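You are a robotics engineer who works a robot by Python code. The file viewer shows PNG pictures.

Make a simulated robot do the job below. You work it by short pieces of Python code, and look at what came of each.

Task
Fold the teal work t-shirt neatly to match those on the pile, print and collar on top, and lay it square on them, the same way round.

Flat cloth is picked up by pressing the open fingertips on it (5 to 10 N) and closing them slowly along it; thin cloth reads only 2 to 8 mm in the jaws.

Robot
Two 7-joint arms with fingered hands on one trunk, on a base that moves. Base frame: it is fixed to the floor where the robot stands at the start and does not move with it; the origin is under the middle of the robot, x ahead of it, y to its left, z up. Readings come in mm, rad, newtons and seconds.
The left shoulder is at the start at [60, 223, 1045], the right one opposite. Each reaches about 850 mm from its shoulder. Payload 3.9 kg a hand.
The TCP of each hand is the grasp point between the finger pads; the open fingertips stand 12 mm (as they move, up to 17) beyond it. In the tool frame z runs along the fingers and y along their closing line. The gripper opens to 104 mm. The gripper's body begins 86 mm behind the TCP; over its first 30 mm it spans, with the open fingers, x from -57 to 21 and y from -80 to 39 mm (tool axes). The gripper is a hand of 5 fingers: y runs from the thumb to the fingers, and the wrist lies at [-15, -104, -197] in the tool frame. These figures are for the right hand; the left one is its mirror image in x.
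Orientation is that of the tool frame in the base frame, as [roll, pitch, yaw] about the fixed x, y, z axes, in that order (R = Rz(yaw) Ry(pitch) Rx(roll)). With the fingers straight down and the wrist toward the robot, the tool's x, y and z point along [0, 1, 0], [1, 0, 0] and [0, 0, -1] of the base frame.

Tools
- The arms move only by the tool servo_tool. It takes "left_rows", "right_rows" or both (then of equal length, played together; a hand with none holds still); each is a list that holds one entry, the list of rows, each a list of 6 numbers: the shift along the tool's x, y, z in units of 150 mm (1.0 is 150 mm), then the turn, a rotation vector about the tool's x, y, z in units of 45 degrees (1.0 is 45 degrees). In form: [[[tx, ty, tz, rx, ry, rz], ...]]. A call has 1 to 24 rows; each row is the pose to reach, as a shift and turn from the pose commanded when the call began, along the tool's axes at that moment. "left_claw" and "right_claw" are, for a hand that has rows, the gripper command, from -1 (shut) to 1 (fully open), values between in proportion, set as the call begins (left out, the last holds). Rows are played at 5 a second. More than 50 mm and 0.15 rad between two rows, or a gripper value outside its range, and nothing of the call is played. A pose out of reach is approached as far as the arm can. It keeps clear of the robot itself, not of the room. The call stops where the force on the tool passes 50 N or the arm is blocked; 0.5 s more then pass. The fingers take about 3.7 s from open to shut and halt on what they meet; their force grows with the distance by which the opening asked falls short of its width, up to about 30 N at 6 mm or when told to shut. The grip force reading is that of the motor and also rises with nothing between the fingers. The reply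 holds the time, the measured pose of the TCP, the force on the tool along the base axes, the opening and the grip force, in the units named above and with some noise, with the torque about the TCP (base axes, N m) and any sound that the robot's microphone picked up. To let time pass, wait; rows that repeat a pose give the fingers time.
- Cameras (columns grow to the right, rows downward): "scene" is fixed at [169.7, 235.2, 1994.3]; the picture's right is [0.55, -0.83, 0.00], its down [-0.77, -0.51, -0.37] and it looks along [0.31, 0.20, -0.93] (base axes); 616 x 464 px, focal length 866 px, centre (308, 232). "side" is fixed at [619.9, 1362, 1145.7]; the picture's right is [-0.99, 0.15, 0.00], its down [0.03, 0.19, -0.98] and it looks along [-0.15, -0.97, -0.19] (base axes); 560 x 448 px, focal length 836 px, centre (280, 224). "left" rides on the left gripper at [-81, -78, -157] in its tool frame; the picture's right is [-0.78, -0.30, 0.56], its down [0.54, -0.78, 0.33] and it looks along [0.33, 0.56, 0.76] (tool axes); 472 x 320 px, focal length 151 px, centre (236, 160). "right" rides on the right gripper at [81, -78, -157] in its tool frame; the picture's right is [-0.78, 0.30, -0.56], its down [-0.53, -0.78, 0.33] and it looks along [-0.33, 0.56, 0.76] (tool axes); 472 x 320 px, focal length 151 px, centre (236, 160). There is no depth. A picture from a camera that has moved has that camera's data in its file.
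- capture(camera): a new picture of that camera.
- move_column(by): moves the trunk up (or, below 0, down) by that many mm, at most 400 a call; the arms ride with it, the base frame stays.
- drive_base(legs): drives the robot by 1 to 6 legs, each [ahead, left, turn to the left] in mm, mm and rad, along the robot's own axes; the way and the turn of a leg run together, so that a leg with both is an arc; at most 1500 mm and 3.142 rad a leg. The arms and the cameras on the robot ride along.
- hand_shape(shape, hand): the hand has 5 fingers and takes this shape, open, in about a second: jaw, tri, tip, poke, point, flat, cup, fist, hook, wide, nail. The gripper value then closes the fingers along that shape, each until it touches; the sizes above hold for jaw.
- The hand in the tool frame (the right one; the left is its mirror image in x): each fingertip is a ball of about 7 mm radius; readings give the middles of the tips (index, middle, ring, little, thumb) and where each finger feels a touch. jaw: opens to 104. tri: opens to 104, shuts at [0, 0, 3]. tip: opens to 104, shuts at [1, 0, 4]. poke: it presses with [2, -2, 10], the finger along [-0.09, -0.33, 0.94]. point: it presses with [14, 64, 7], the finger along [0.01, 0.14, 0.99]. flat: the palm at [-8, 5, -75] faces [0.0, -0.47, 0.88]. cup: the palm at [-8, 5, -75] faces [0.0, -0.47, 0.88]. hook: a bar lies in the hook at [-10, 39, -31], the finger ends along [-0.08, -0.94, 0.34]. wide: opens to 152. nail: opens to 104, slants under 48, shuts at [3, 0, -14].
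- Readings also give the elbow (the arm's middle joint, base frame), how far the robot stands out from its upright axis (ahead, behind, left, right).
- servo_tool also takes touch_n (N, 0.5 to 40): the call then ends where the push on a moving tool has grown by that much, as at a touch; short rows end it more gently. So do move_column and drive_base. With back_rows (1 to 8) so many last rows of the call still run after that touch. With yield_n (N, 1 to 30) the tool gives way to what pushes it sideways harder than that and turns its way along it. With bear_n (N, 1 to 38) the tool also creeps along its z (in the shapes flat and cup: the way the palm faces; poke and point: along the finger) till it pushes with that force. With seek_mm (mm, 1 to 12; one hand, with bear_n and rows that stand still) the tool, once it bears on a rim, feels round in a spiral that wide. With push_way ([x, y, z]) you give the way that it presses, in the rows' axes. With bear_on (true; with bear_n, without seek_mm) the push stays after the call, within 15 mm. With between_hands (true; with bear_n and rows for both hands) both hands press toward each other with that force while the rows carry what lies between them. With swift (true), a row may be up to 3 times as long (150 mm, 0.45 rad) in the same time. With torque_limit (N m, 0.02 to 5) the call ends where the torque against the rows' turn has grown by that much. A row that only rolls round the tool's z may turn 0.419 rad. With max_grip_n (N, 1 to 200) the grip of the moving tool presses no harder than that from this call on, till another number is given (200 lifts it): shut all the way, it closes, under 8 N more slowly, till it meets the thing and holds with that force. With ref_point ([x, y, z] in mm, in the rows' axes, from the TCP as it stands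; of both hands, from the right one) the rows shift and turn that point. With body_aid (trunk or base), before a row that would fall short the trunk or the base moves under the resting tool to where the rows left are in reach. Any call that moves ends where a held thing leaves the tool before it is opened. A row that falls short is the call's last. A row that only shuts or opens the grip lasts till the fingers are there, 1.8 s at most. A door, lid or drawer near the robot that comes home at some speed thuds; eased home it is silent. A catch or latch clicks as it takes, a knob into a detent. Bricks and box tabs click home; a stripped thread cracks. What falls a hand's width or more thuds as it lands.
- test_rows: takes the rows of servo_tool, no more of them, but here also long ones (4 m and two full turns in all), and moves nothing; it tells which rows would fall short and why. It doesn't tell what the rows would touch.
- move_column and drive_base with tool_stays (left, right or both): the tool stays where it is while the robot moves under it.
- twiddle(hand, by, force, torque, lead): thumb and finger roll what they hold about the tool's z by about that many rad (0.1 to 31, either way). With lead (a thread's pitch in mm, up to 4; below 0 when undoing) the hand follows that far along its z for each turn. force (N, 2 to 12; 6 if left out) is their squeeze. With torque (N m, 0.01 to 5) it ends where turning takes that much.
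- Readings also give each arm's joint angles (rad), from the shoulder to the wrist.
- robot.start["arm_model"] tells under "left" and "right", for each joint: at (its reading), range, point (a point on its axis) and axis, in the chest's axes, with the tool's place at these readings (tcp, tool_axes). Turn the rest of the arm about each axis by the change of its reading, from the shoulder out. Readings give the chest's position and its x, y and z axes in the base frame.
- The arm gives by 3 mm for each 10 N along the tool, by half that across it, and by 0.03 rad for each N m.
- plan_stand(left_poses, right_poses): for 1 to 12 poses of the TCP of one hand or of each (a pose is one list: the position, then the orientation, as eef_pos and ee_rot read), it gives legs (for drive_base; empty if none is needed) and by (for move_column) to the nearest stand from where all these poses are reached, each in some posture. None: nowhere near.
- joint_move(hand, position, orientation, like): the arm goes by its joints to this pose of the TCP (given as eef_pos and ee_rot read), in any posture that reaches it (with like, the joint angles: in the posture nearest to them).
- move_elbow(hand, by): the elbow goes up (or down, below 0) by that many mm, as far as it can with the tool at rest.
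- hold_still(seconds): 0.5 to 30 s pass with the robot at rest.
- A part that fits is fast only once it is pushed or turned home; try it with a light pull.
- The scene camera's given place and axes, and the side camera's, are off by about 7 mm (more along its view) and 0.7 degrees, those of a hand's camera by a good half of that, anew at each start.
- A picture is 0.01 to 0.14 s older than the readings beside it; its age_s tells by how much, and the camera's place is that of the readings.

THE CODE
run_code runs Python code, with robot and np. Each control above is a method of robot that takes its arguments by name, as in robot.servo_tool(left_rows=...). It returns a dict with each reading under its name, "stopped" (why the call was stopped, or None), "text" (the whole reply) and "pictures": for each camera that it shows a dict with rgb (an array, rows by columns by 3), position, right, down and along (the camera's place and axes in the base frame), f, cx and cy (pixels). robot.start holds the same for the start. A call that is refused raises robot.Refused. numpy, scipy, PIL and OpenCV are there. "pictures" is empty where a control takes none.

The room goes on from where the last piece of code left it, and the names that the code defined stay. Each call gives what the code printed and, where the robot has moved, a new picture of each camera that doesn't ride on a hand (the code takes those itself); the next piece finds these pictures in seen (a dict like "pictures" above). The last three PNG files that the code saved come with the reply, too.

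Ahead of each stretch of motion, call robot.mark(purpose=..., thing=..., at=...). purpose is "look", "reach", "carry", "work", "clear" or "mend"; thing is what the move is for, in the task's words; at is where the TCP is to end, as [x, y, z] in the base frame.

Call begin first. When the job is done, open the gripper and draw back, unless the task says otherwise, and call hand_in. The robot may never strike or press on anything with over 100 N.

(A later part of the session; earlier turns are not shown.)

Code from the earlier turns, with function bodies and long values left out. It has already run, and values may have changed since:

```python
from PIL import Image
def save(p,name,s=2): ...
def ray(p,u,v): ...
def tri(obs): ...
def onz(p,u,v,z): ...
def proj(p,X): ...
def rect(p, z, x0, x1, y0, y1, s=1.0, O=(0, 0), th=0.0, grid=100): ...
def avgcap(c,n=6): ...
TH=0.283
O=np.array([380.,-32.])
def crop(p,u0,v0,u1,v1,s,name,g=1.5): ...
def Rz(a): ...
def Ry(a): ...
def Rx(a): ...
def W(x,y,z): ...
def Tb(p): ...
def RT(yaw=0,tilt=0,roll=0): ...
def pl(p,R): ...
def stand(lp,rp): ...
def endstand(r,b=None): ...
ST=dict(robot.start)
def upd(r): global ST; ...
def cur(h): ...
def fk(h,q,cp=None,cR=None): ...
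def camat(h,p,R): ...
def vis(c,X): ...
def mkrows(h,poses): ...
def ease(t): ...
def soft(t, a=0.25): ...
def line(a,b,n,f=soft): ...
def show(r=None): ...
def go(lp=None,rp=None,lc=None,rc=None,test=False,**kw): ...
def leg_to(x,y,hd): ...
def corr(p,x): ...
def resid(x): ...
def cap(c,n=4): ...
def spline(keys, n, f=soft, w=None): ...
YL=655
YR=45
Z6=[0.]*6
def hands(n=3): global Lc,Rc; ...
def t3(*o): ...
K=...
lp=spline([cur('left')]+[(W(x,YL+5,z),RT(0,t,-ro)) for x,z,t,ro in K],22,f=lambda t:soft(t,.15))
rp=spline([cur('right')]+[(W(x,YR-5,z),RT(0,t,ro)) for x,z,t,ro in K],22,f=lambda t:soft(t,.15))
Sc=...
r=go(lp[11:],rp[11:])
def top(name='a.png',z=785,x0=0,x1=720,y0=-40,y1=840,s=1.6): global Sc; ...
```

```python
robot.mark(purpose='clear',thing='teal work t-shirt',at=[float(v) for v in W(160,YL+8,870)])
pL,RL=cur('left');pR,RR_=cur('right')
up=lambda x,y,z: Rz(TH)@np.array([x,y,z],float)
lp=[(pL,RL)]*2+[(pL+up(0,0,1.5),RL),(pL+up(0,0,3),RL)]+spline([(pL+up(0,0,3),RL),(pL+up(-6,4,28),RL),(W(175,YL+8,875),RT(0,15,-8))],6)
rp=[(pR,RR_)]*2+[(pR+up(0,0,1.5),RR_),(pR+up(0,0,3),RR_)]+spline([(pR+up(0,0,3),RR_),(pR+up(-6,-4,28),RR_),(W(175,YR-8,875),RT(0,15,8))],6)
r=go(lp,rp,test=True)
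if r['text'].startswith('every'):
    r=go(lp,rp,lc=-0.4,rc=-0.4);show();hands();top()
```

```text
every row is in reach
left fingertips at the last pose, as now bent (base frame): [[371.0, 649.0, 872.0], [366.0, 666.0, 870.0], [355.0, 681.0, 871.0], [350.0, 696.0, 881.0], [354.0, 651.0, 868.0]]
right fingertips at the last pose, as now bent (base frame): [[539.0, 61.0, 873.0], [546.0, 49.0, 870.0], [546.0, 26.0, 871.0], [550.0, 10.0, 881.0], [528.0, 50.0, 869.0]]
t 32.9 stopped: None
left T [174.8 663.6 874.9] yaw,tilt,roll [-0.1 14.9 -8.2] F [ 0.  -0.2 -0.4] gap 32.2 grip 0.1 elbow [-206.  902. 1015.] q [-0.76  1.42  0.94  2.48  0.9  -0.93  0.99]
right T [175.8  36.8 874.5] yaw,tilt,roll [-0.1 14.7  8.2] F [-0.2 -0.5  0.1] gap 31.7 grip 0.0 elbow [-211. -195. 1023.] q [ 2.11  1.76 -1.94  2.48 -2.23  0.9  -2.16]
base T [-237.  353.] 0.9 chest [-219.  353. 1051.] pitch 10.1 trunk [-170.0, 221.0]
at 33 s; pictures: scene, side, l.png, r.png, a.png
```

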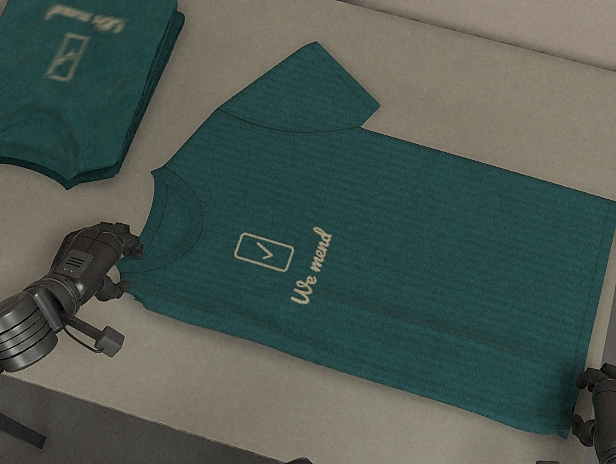

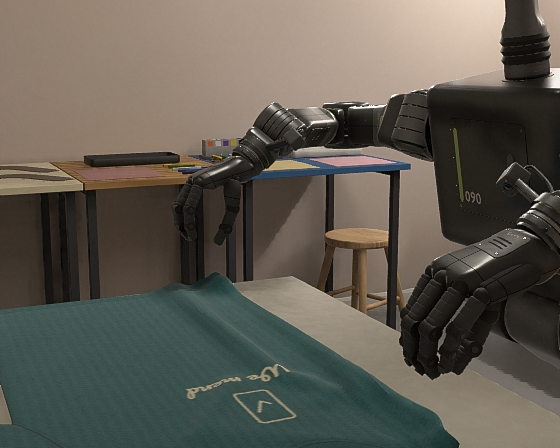

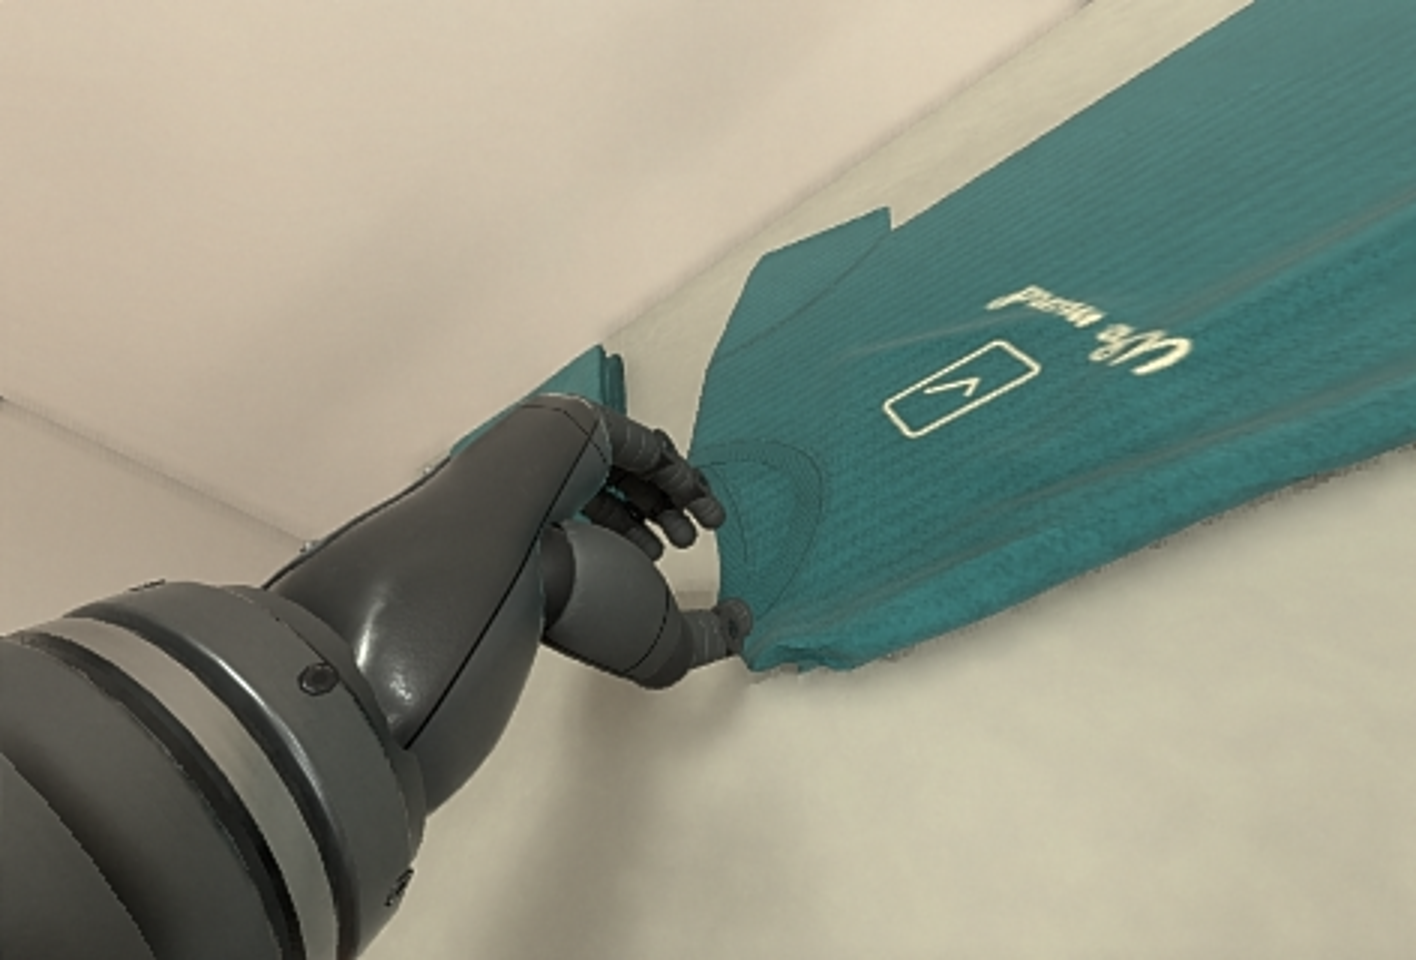

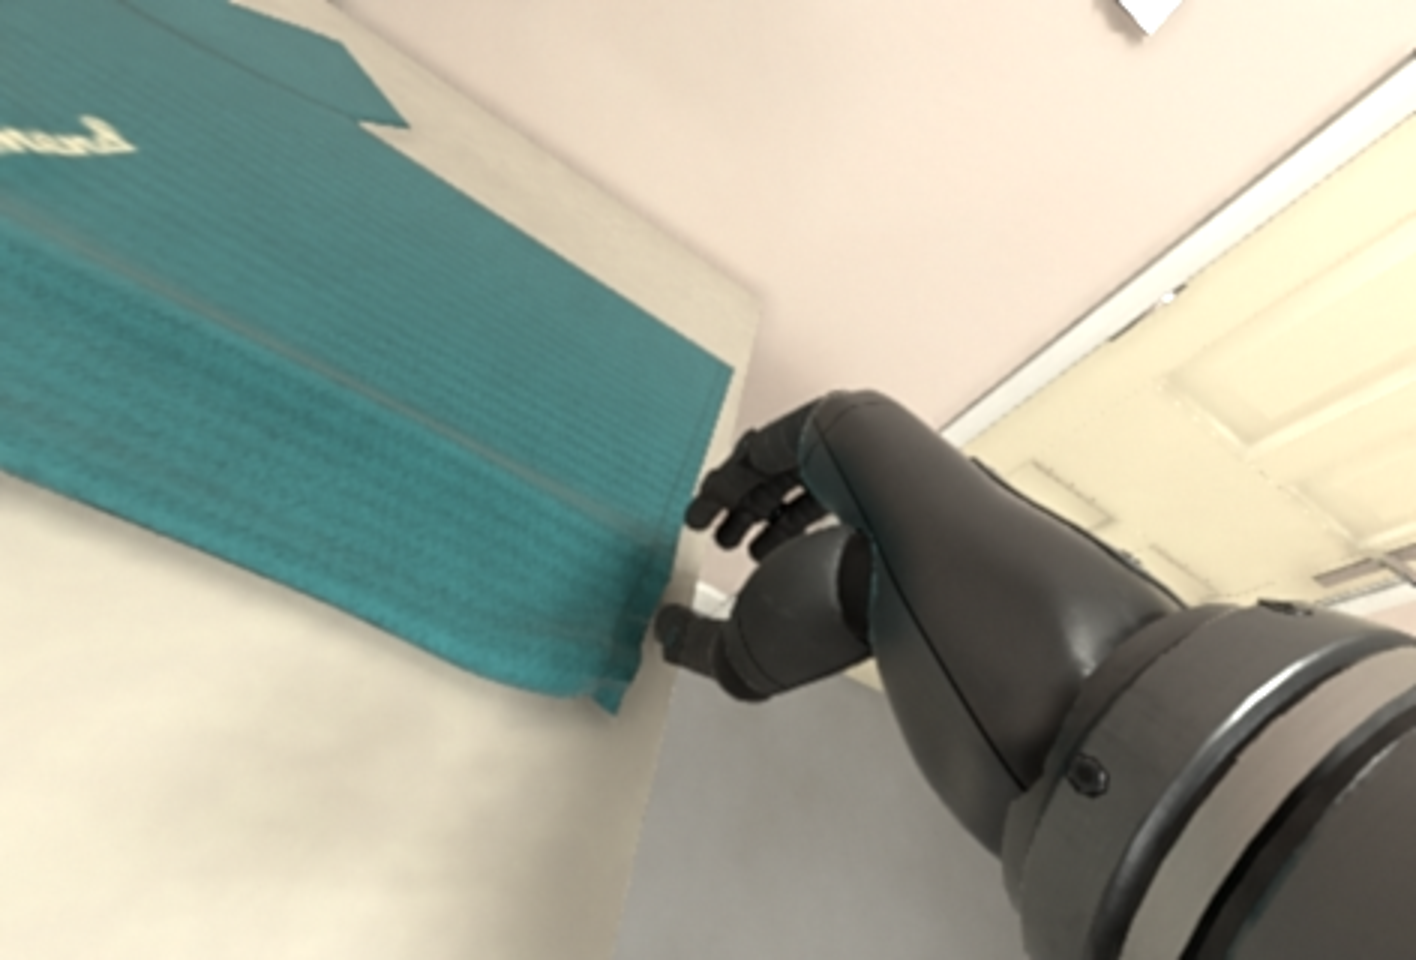

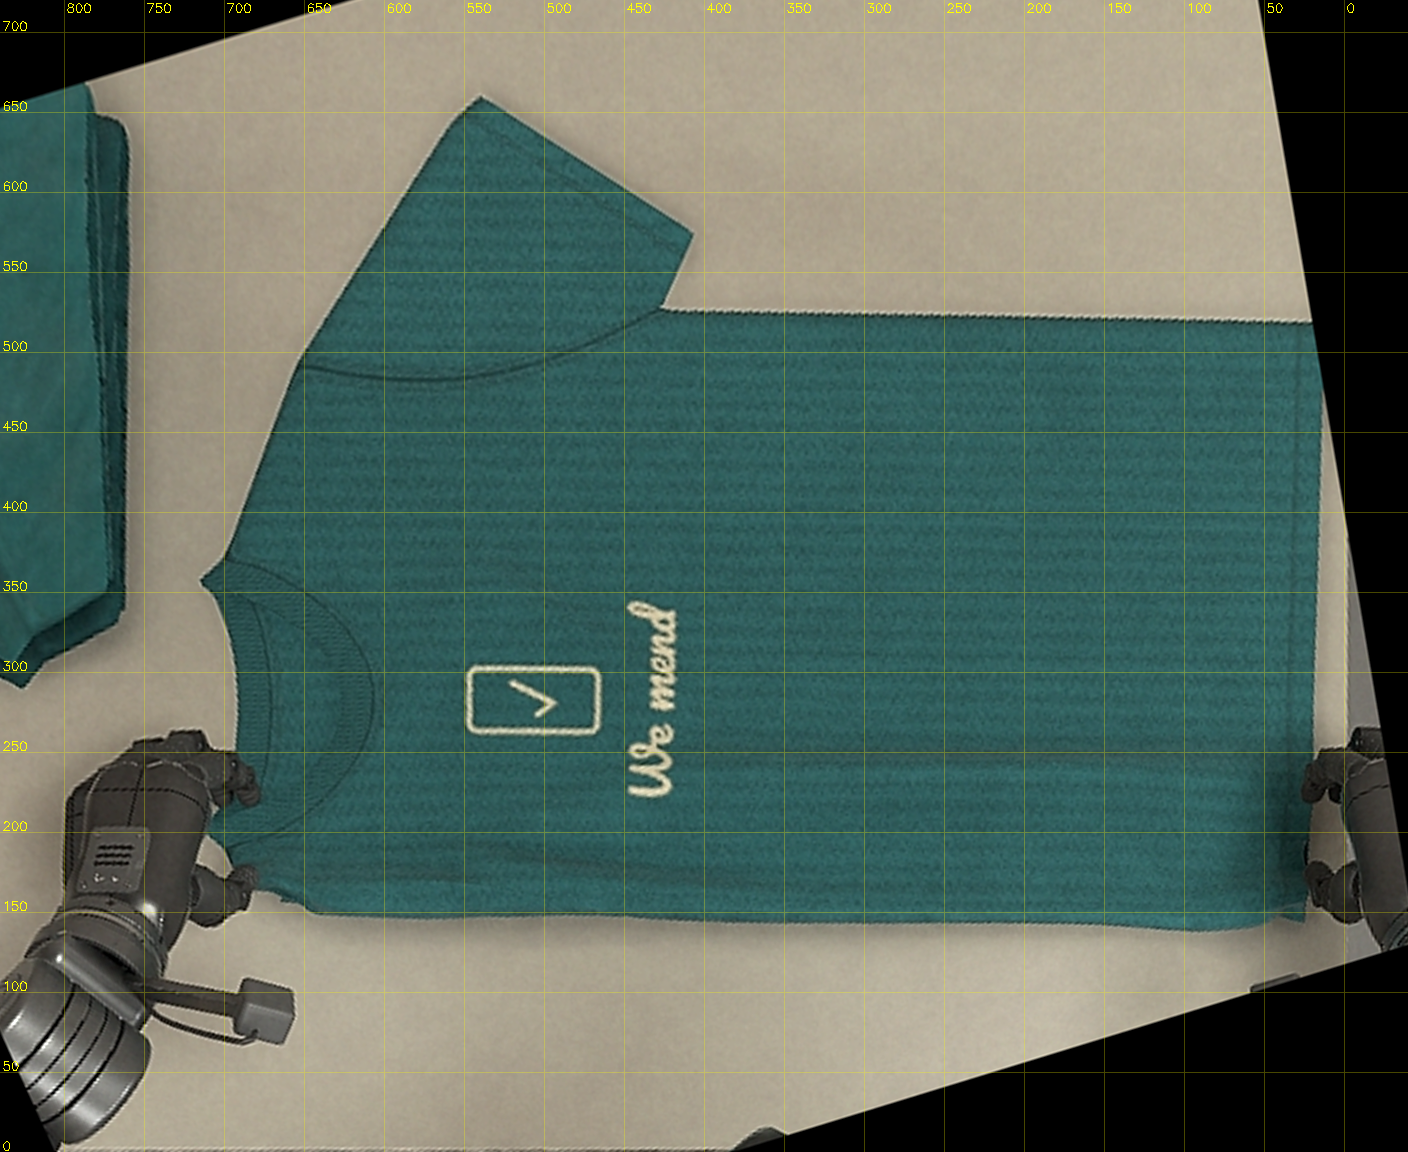

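```python
XFL,YL2=416,645;XFR,YR2=405,42
RF=RT(-1,0,0)
lp=spline([cur('left'),(W(330,YL2+4,870),RT(0,5,-2)),(W(XFL-5,YL2,832),RF),(W(XFL,YL2,803),RF)],11)
rp=spline([cur('right'),(W(320,YR2-2,870),RT(0,5,2)),(W(XFR-5,YR2,832),RF),(W(XFR,YR2,803),RF)],11)
# test the whole second fold first
K=[(-28,800,0),(-90,880,-3),(-210,995,-10),(-170,950,-18),(-100,870,-26),(0,806,-26)]
lt=lp[::3]+[lp[-1]]+[(W(XFL+x,YL2+4,z),RT(-1,t)) for x,z,t in K]
rt=rp[::3]+[rp[-1]]+[(W(XFR+x,YR2-4,z),RT(-1,t)) for x,z,t in K]
r=go(lt,rt,test=True)
if r['text'].startswith('every'):
    robot.mark(purpose='reach',thing='teal work t-shirt, far fold line',at=[float(v) for v in W(XFL,YL2,792)])
    r=go(lp,rp,lc=0.2,rc=0.2);show();hands();top()
    Image.fromarray(np.hstack([rect(Lc,784,120,520,450,830,s=2,O=O,th=TH,grid=50),rect(Rc,784,120,520,-100,280,s=2,O=O,th=TH,grid=50)])).save('c.png')
```

```text
every row is in reach
left fingertips at the last pose, as now bent (base frame): [[618.0, 706.0, 792.0], [613.0, 722.0, 792.0], [611.0, 739.0, 796.0], [613.0, 756.0, 806.0], [576.0, 701.0, 814.0]]
right fingertips at the last pose, as now bent (base frame): [[774.0, 128.0, 793.0], [779.0, 112.0, 793.0], [786.0, 97.0, 797.0], [796.0, 83.0, 807.0], [735.0, 111.0, 815.0]]
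t 36.3 stopped: None
left T [415.  644.8 803. ] yaw,tilt,roll [-1.1  0.1  0.1] F [ 0.2 -0.1 -0.2] gap 60.5 grip 0.1 elbow [  58.  787. 1119.] q [-1.05  2.41  0.86  1.44  1.38 -0.64  0.86]
right T [404.8  41.4 804.6] yaw,tilt,roll [-1.1  0.1  0.1] F [ 0.3 -0.2  0. ] gap 60.5 grip 0.1 elbow [  39. -113. 1074.] q [ 1.92  0.91 -1.96  1.5  -1.92  0.82 -2.31]
base T [-237.  353.] 0.9 chest [-217.  353. 1052.] pitch 10.2 trunk [-170.0, 221.0]
at 36 s; pictures: scene, side, r.png, a.png, c.png
```

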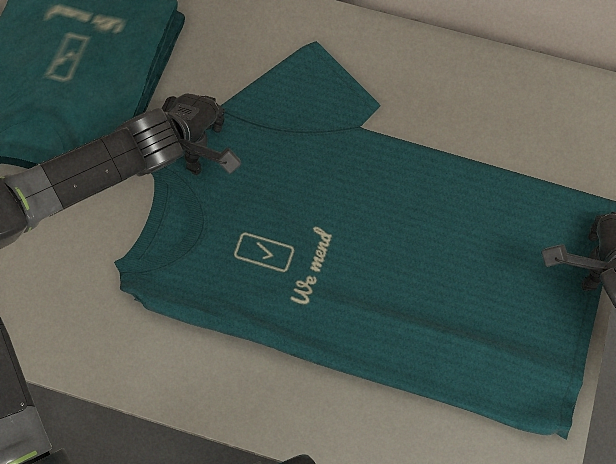

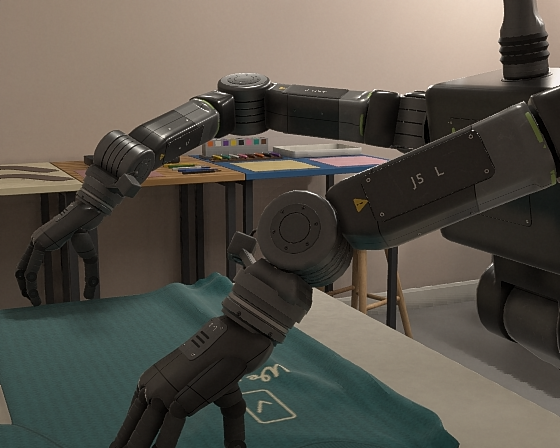

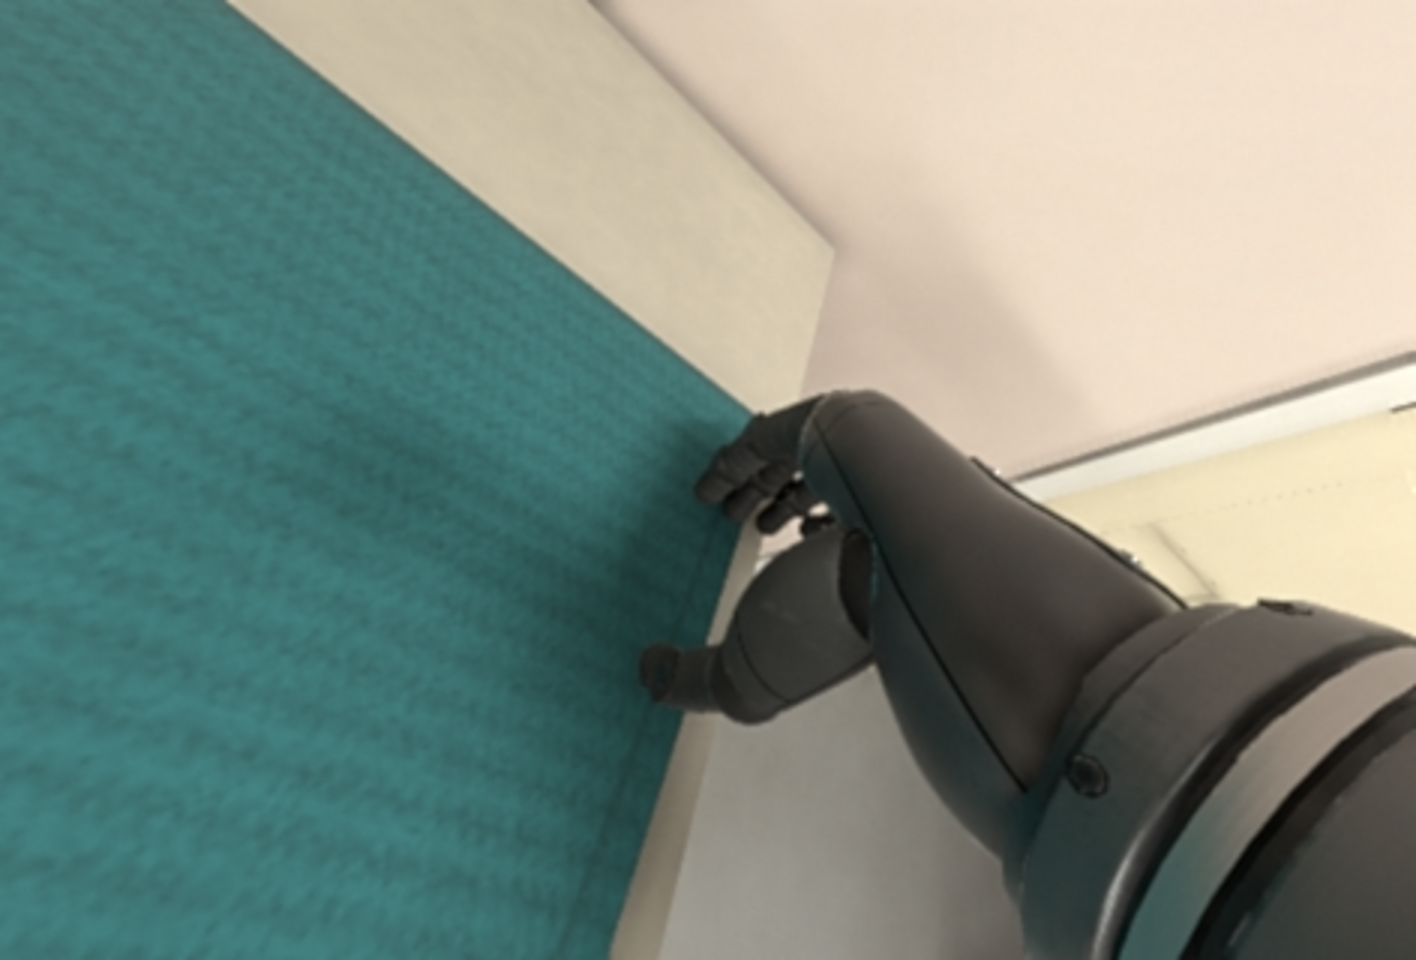

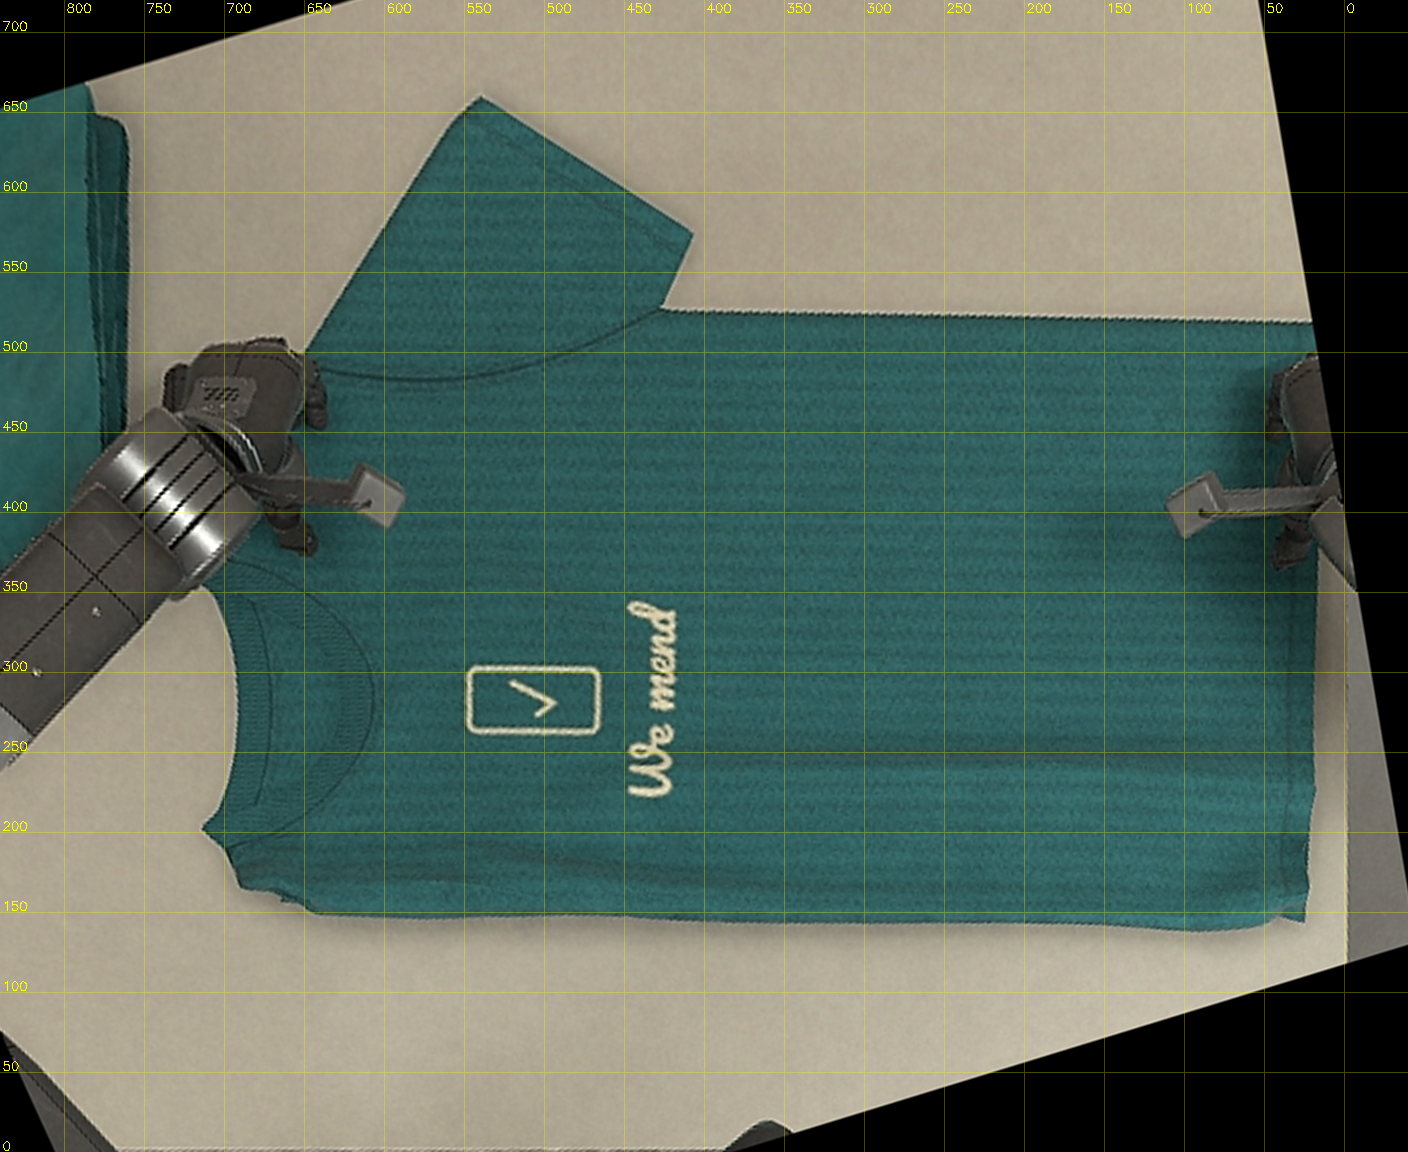

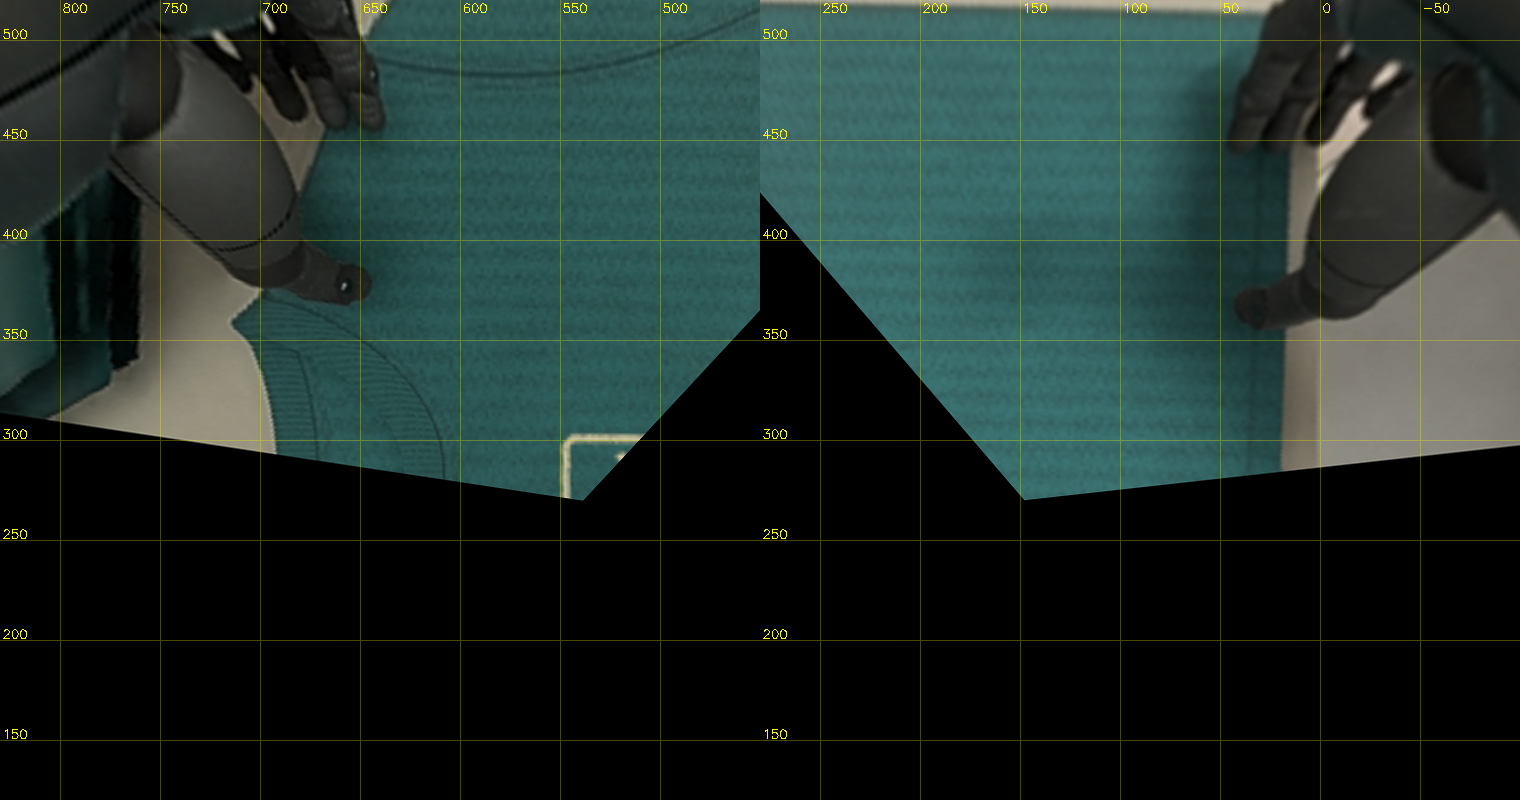

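```python
robot.mark(purpose='work',thing='teal work t-shirt, pinch the far fold line',at=[float(v) for v in W(XFL-28,YL2,793)])
r=upd(robot.servo_tool(left_rows=[[Z6]*6],right_rows=[[Z6]*6],bear_n=7));show()
if min(ST['left_wrist_force'][2],ST['right_wrist_force'][2])>4:
    rows=[[0,-28/150*min(1,(i+1)/12),0,0,0,0] for i in range(15)]
    r=upd(robot.servo_tool(left_rows=[rows],right_rows=[rows],left_claw=-1,right_claw=-1,bear_n=7));show()
    print(ST['left_fingertips'],ST['right_fingertips'])
hands();top()
```

```text
t 38.1 stopped: None
left T [415.9 644.3 792.5] yaw,tilt,roll [-1.1  0.4  0.1] F [-1.1  0.   8.1] gap 61.4 grip 0.1 elbow [  62.  785. 1113.] q [-1.08  2.42  0.86  1.43  1.36 -0.61  0.88]
right T [404.6  42.1 792.7] yaw,tilt,roll [-1.   0.4  0.1] F [-0.6 -0.   7.7] gap 61.4 grip 0.0 elbow [  41. -112. 1069.] q [ 1.89  0.9  -1.96  1.49 -1.95  0.8  -2.3 ]
base T [-237.  353.] 0.9 chest [-219.  353. 1052.] pitch 10.0 trunk [-170.0, 221.0]
t 41.7 stopped: None
left T [388.2 644.1 793.3] yaw,tilt,roll [-1.2  0.4  0.1] F [-0.4 -0.4  6.2] gap 0.0 grip 30.1 elbow [  45.  800. 1120.] q [-1.03  2.36  0.83  1.56  1.26 -0.63  0.99]
right T [377.2  42.9 793.7] yaw,tilt,roll [-1.1  0.3  0.2] F [ 0.4 -0.7  6.7] gap 0.0 grip 30.2 elbow [  23. -128. 1069.] q [ 1.9   0.97 -1.96  1.62 -2.01  0.83 -2.22]
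base T [-237.  353.] 0.9 chest [-219.  353. 1052.] pitch 10.1 trunk [-170.0, 221.0]
[[-7.1, 4.0, 4.7], [11.0, 3.0, 3.9], [28.9, 0.4, 0.0], [43.0, 2.2, -11.7], [-0.2, -10.9, 4.5]] [[5.5, 6.9, 6.0], [-12.0, 5.4, 4.2], [-26.6, 1.0, -0.2], [-43.1, 1.4, -12.0], [0.6, -9.0, 2.9]]
at 44 s; pictures: scene, side, l.png, r.png, a.png
```

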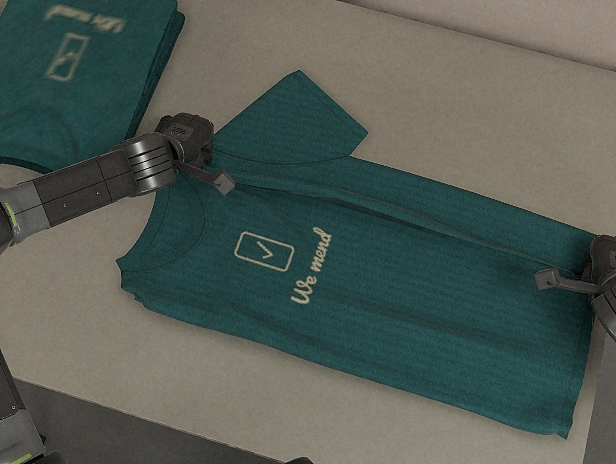

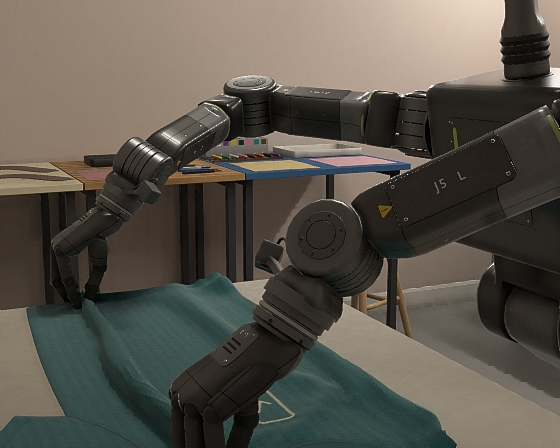

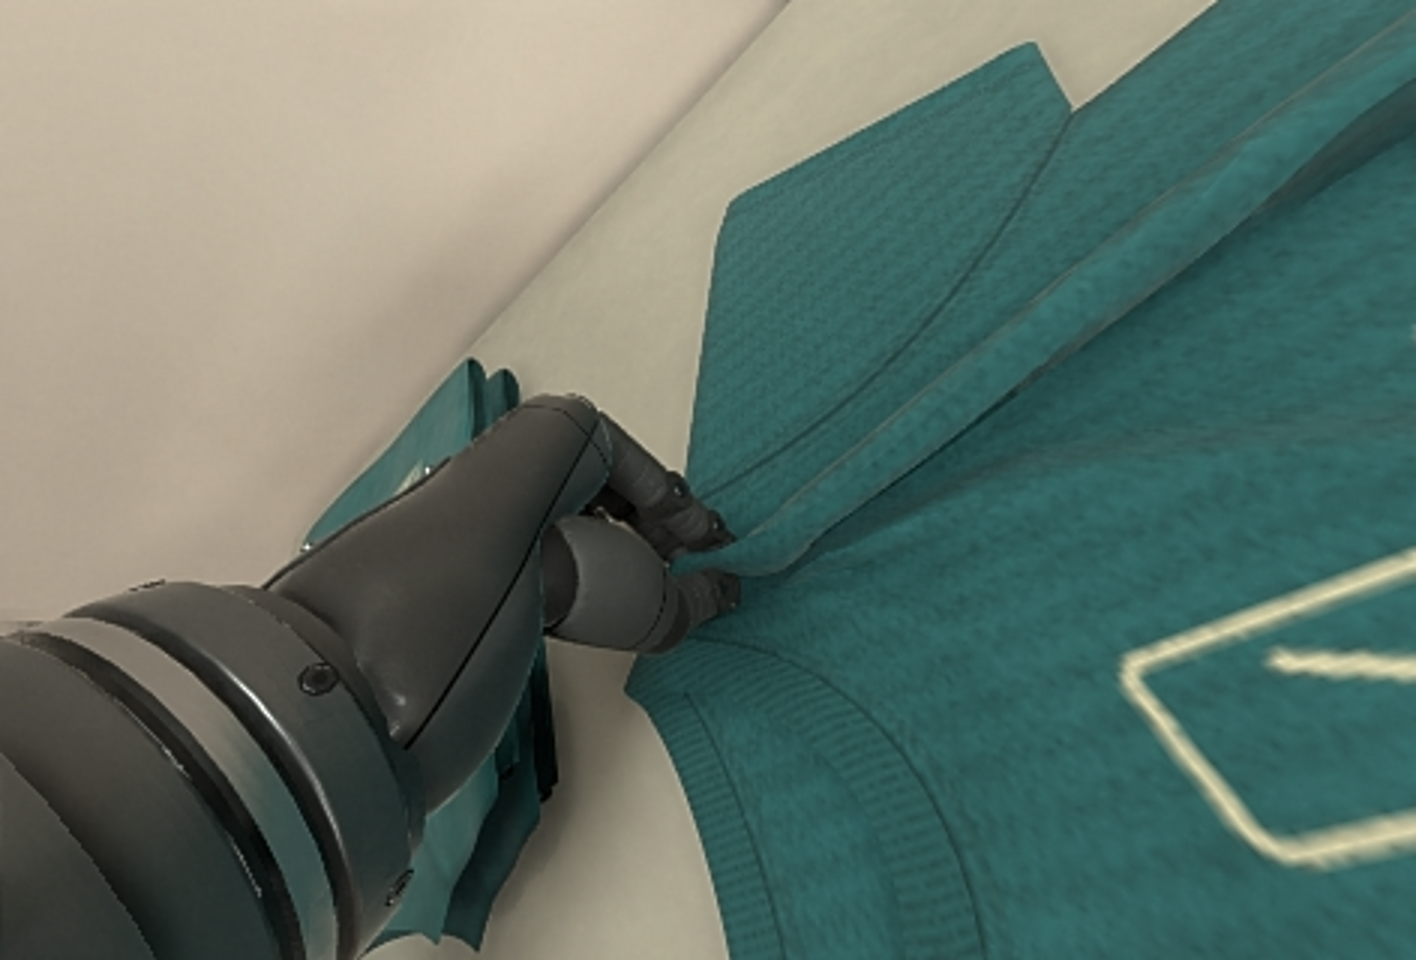

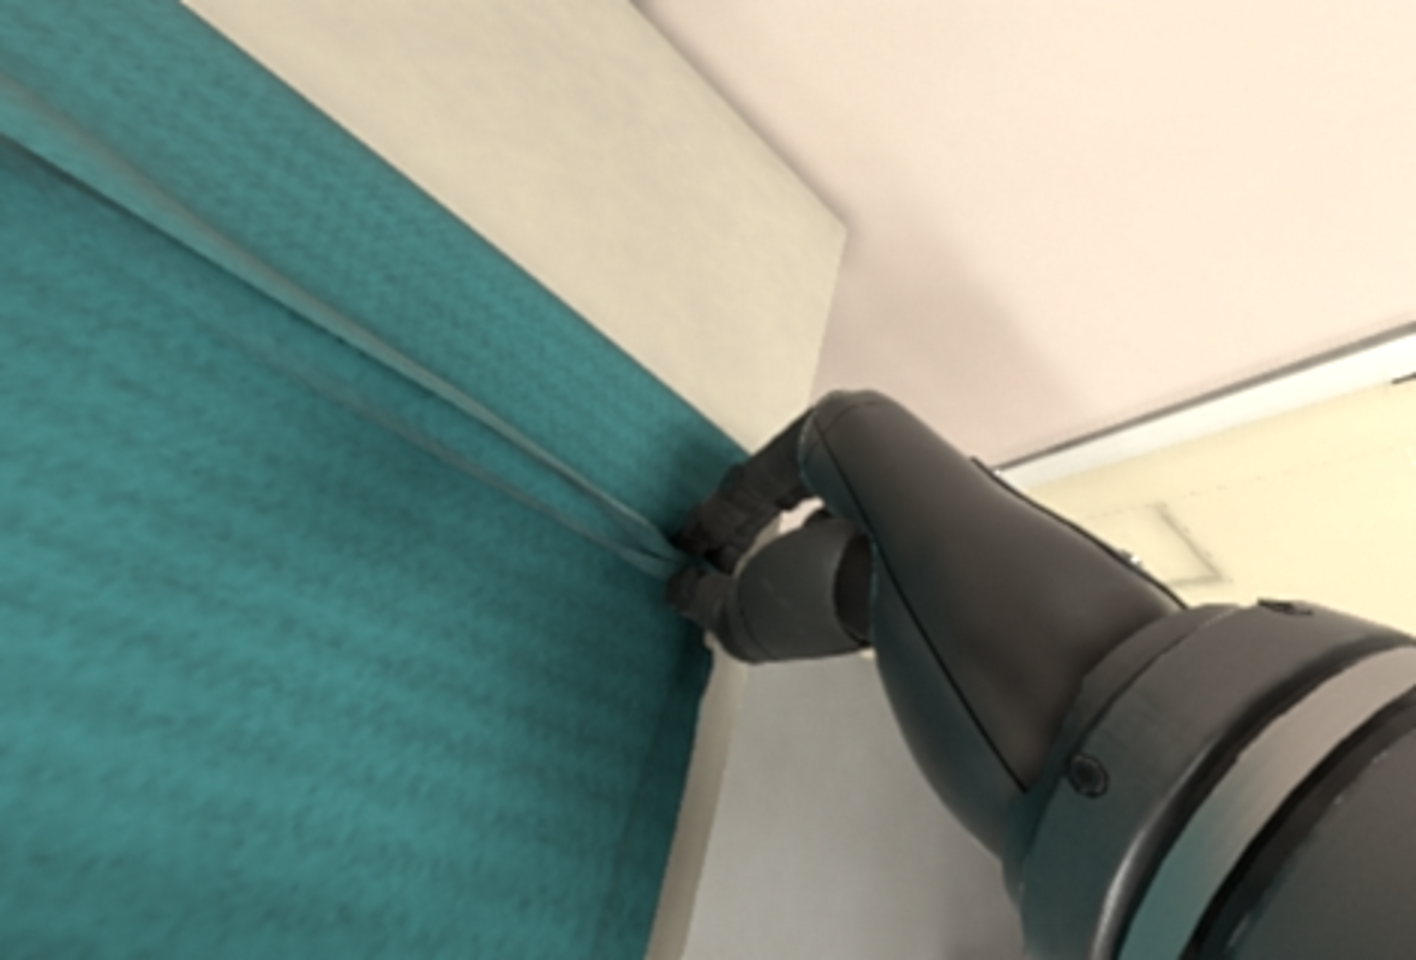

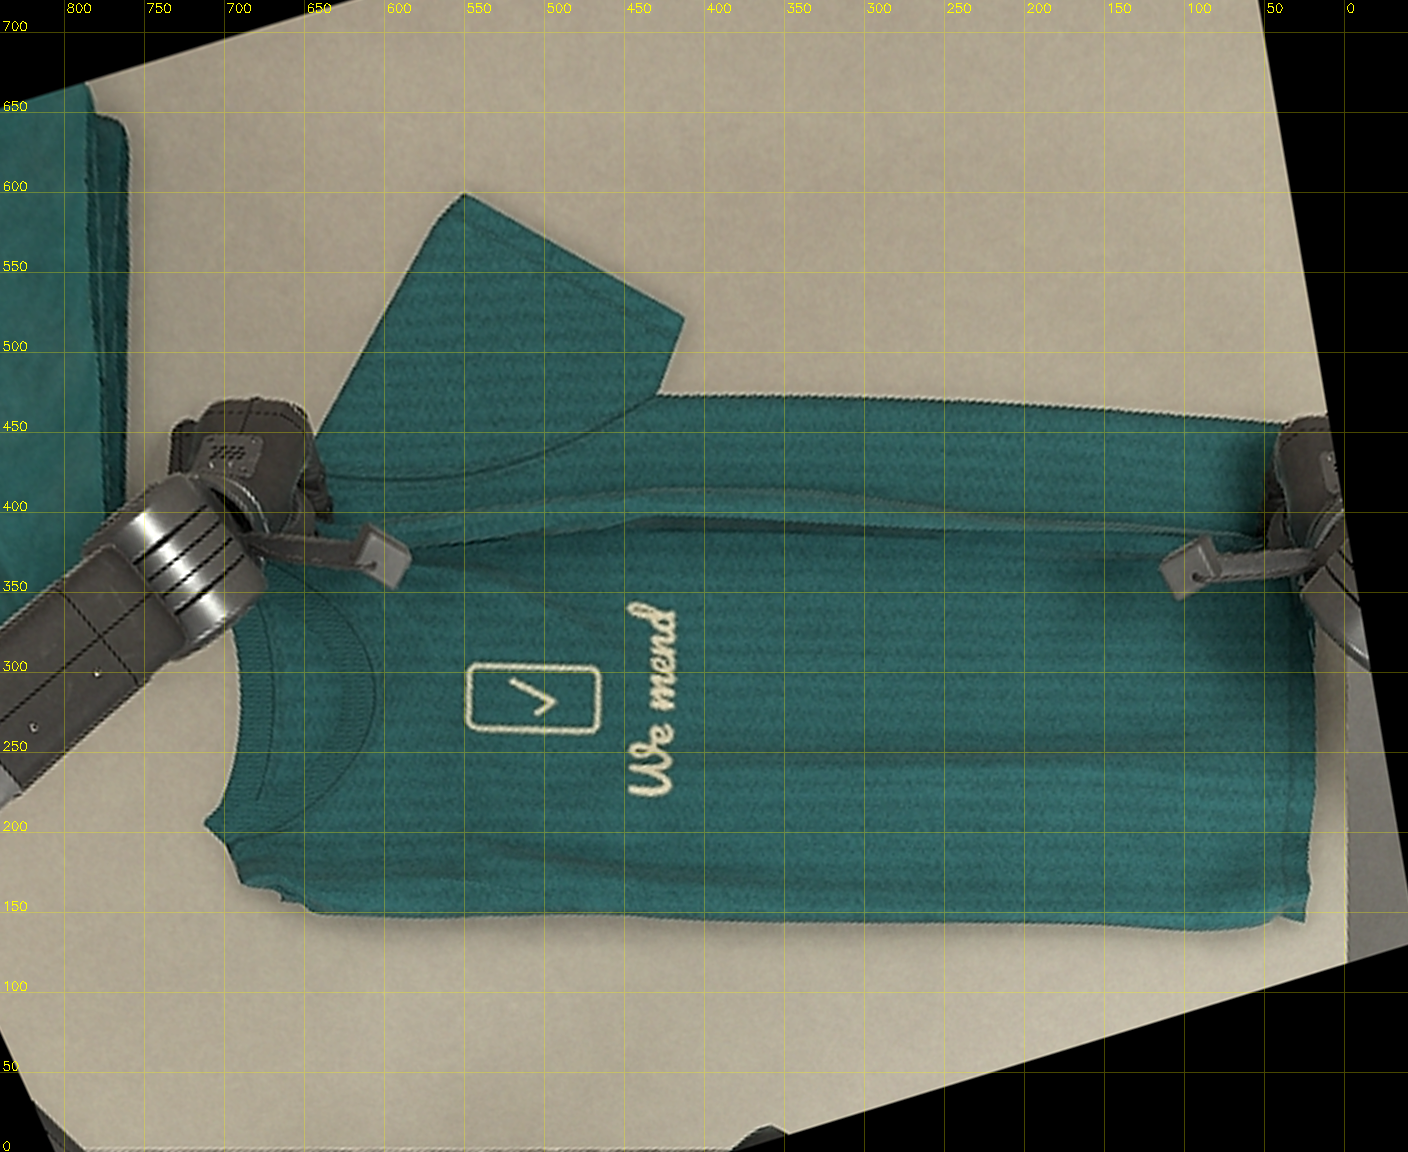

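```python
robot.mark(purpose='work',thing='teal work t-shirt, fold the far side under',at=[float(v) for v in W(205,YL2+5,1003)])
DX=11
K=[(378,822,0,2),(335,884,-2,4),(283,938,-5,5),(238,980,-8,5),(205,1003,-10,5)]
lp=spline([cur('left')]+[(W(x,YL2+s,z+3),RT(-1,t)) for x,z,t,s in K],15,f=lambda t:soft(t,.2))
rp=spline([cur('right')]+[(W(x-DX,YR2-s,z+3),RT(-1,t)) for x,z,t,s in K],15,f=lambda t:soft(t,.2))
r=go(lp,rp,test=True)
if r['text'].startswith('every'):
    r=go(lp,rp);show();hands()
    Dc=cap('side');Sc=cap('scene');crop(Dc,60,120,560,448,3,'a.png',1.8)
```

```text
every row is in reach
left fingertips at the last pose, as now bent (base frame): [[400.0, 644.0, 996.0], [395.0, 662.0, 997.0], [388.0, 677.0, 1002.0], [388.0, 693.0, 1013.0], [386.0, 648.0, 1001.0]]
right fingertips at the last pose, as now bent (base frame): [[560.0, 66.0, 996.0], [562.0, 50.0, 997.0], [563.0, 32.0, 1002.0], [571.0, 18.0, 1014.0], [546.0, 57.0, 1001.0]]
t 47.4 stopped: None
left T [ 205.5  650.3 1002.2] yaw,tilt,roll [ -0.6 -10.2   0.1] F [ 0.1 -1.3 -0.6] gap 0.0 grip 30.1 elbow [ -92.  862. 1179.] q [-0.35  2.05  0.9   2.01  1.74 -1.32  0.78]
right T [ 194.1   37.7 1002.9] yaw,tilt,roll [ -1.  -10.2  -0.5] F [ 0.1  1.4 -0.5] gap 0.0 grip 30.0 elbow [ -79. -174. 1114.] q [ 2.41  1.26 -1.74  2.04 -1.52  1.57 -2.34]
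base T [-237.  353.] 0.9 chest [-218.  353. 1050.] pitch 10.2 trunk [-170.0, 221.0]
at 49 s; pictures: scene, side, l.png, r.png, a.png
```

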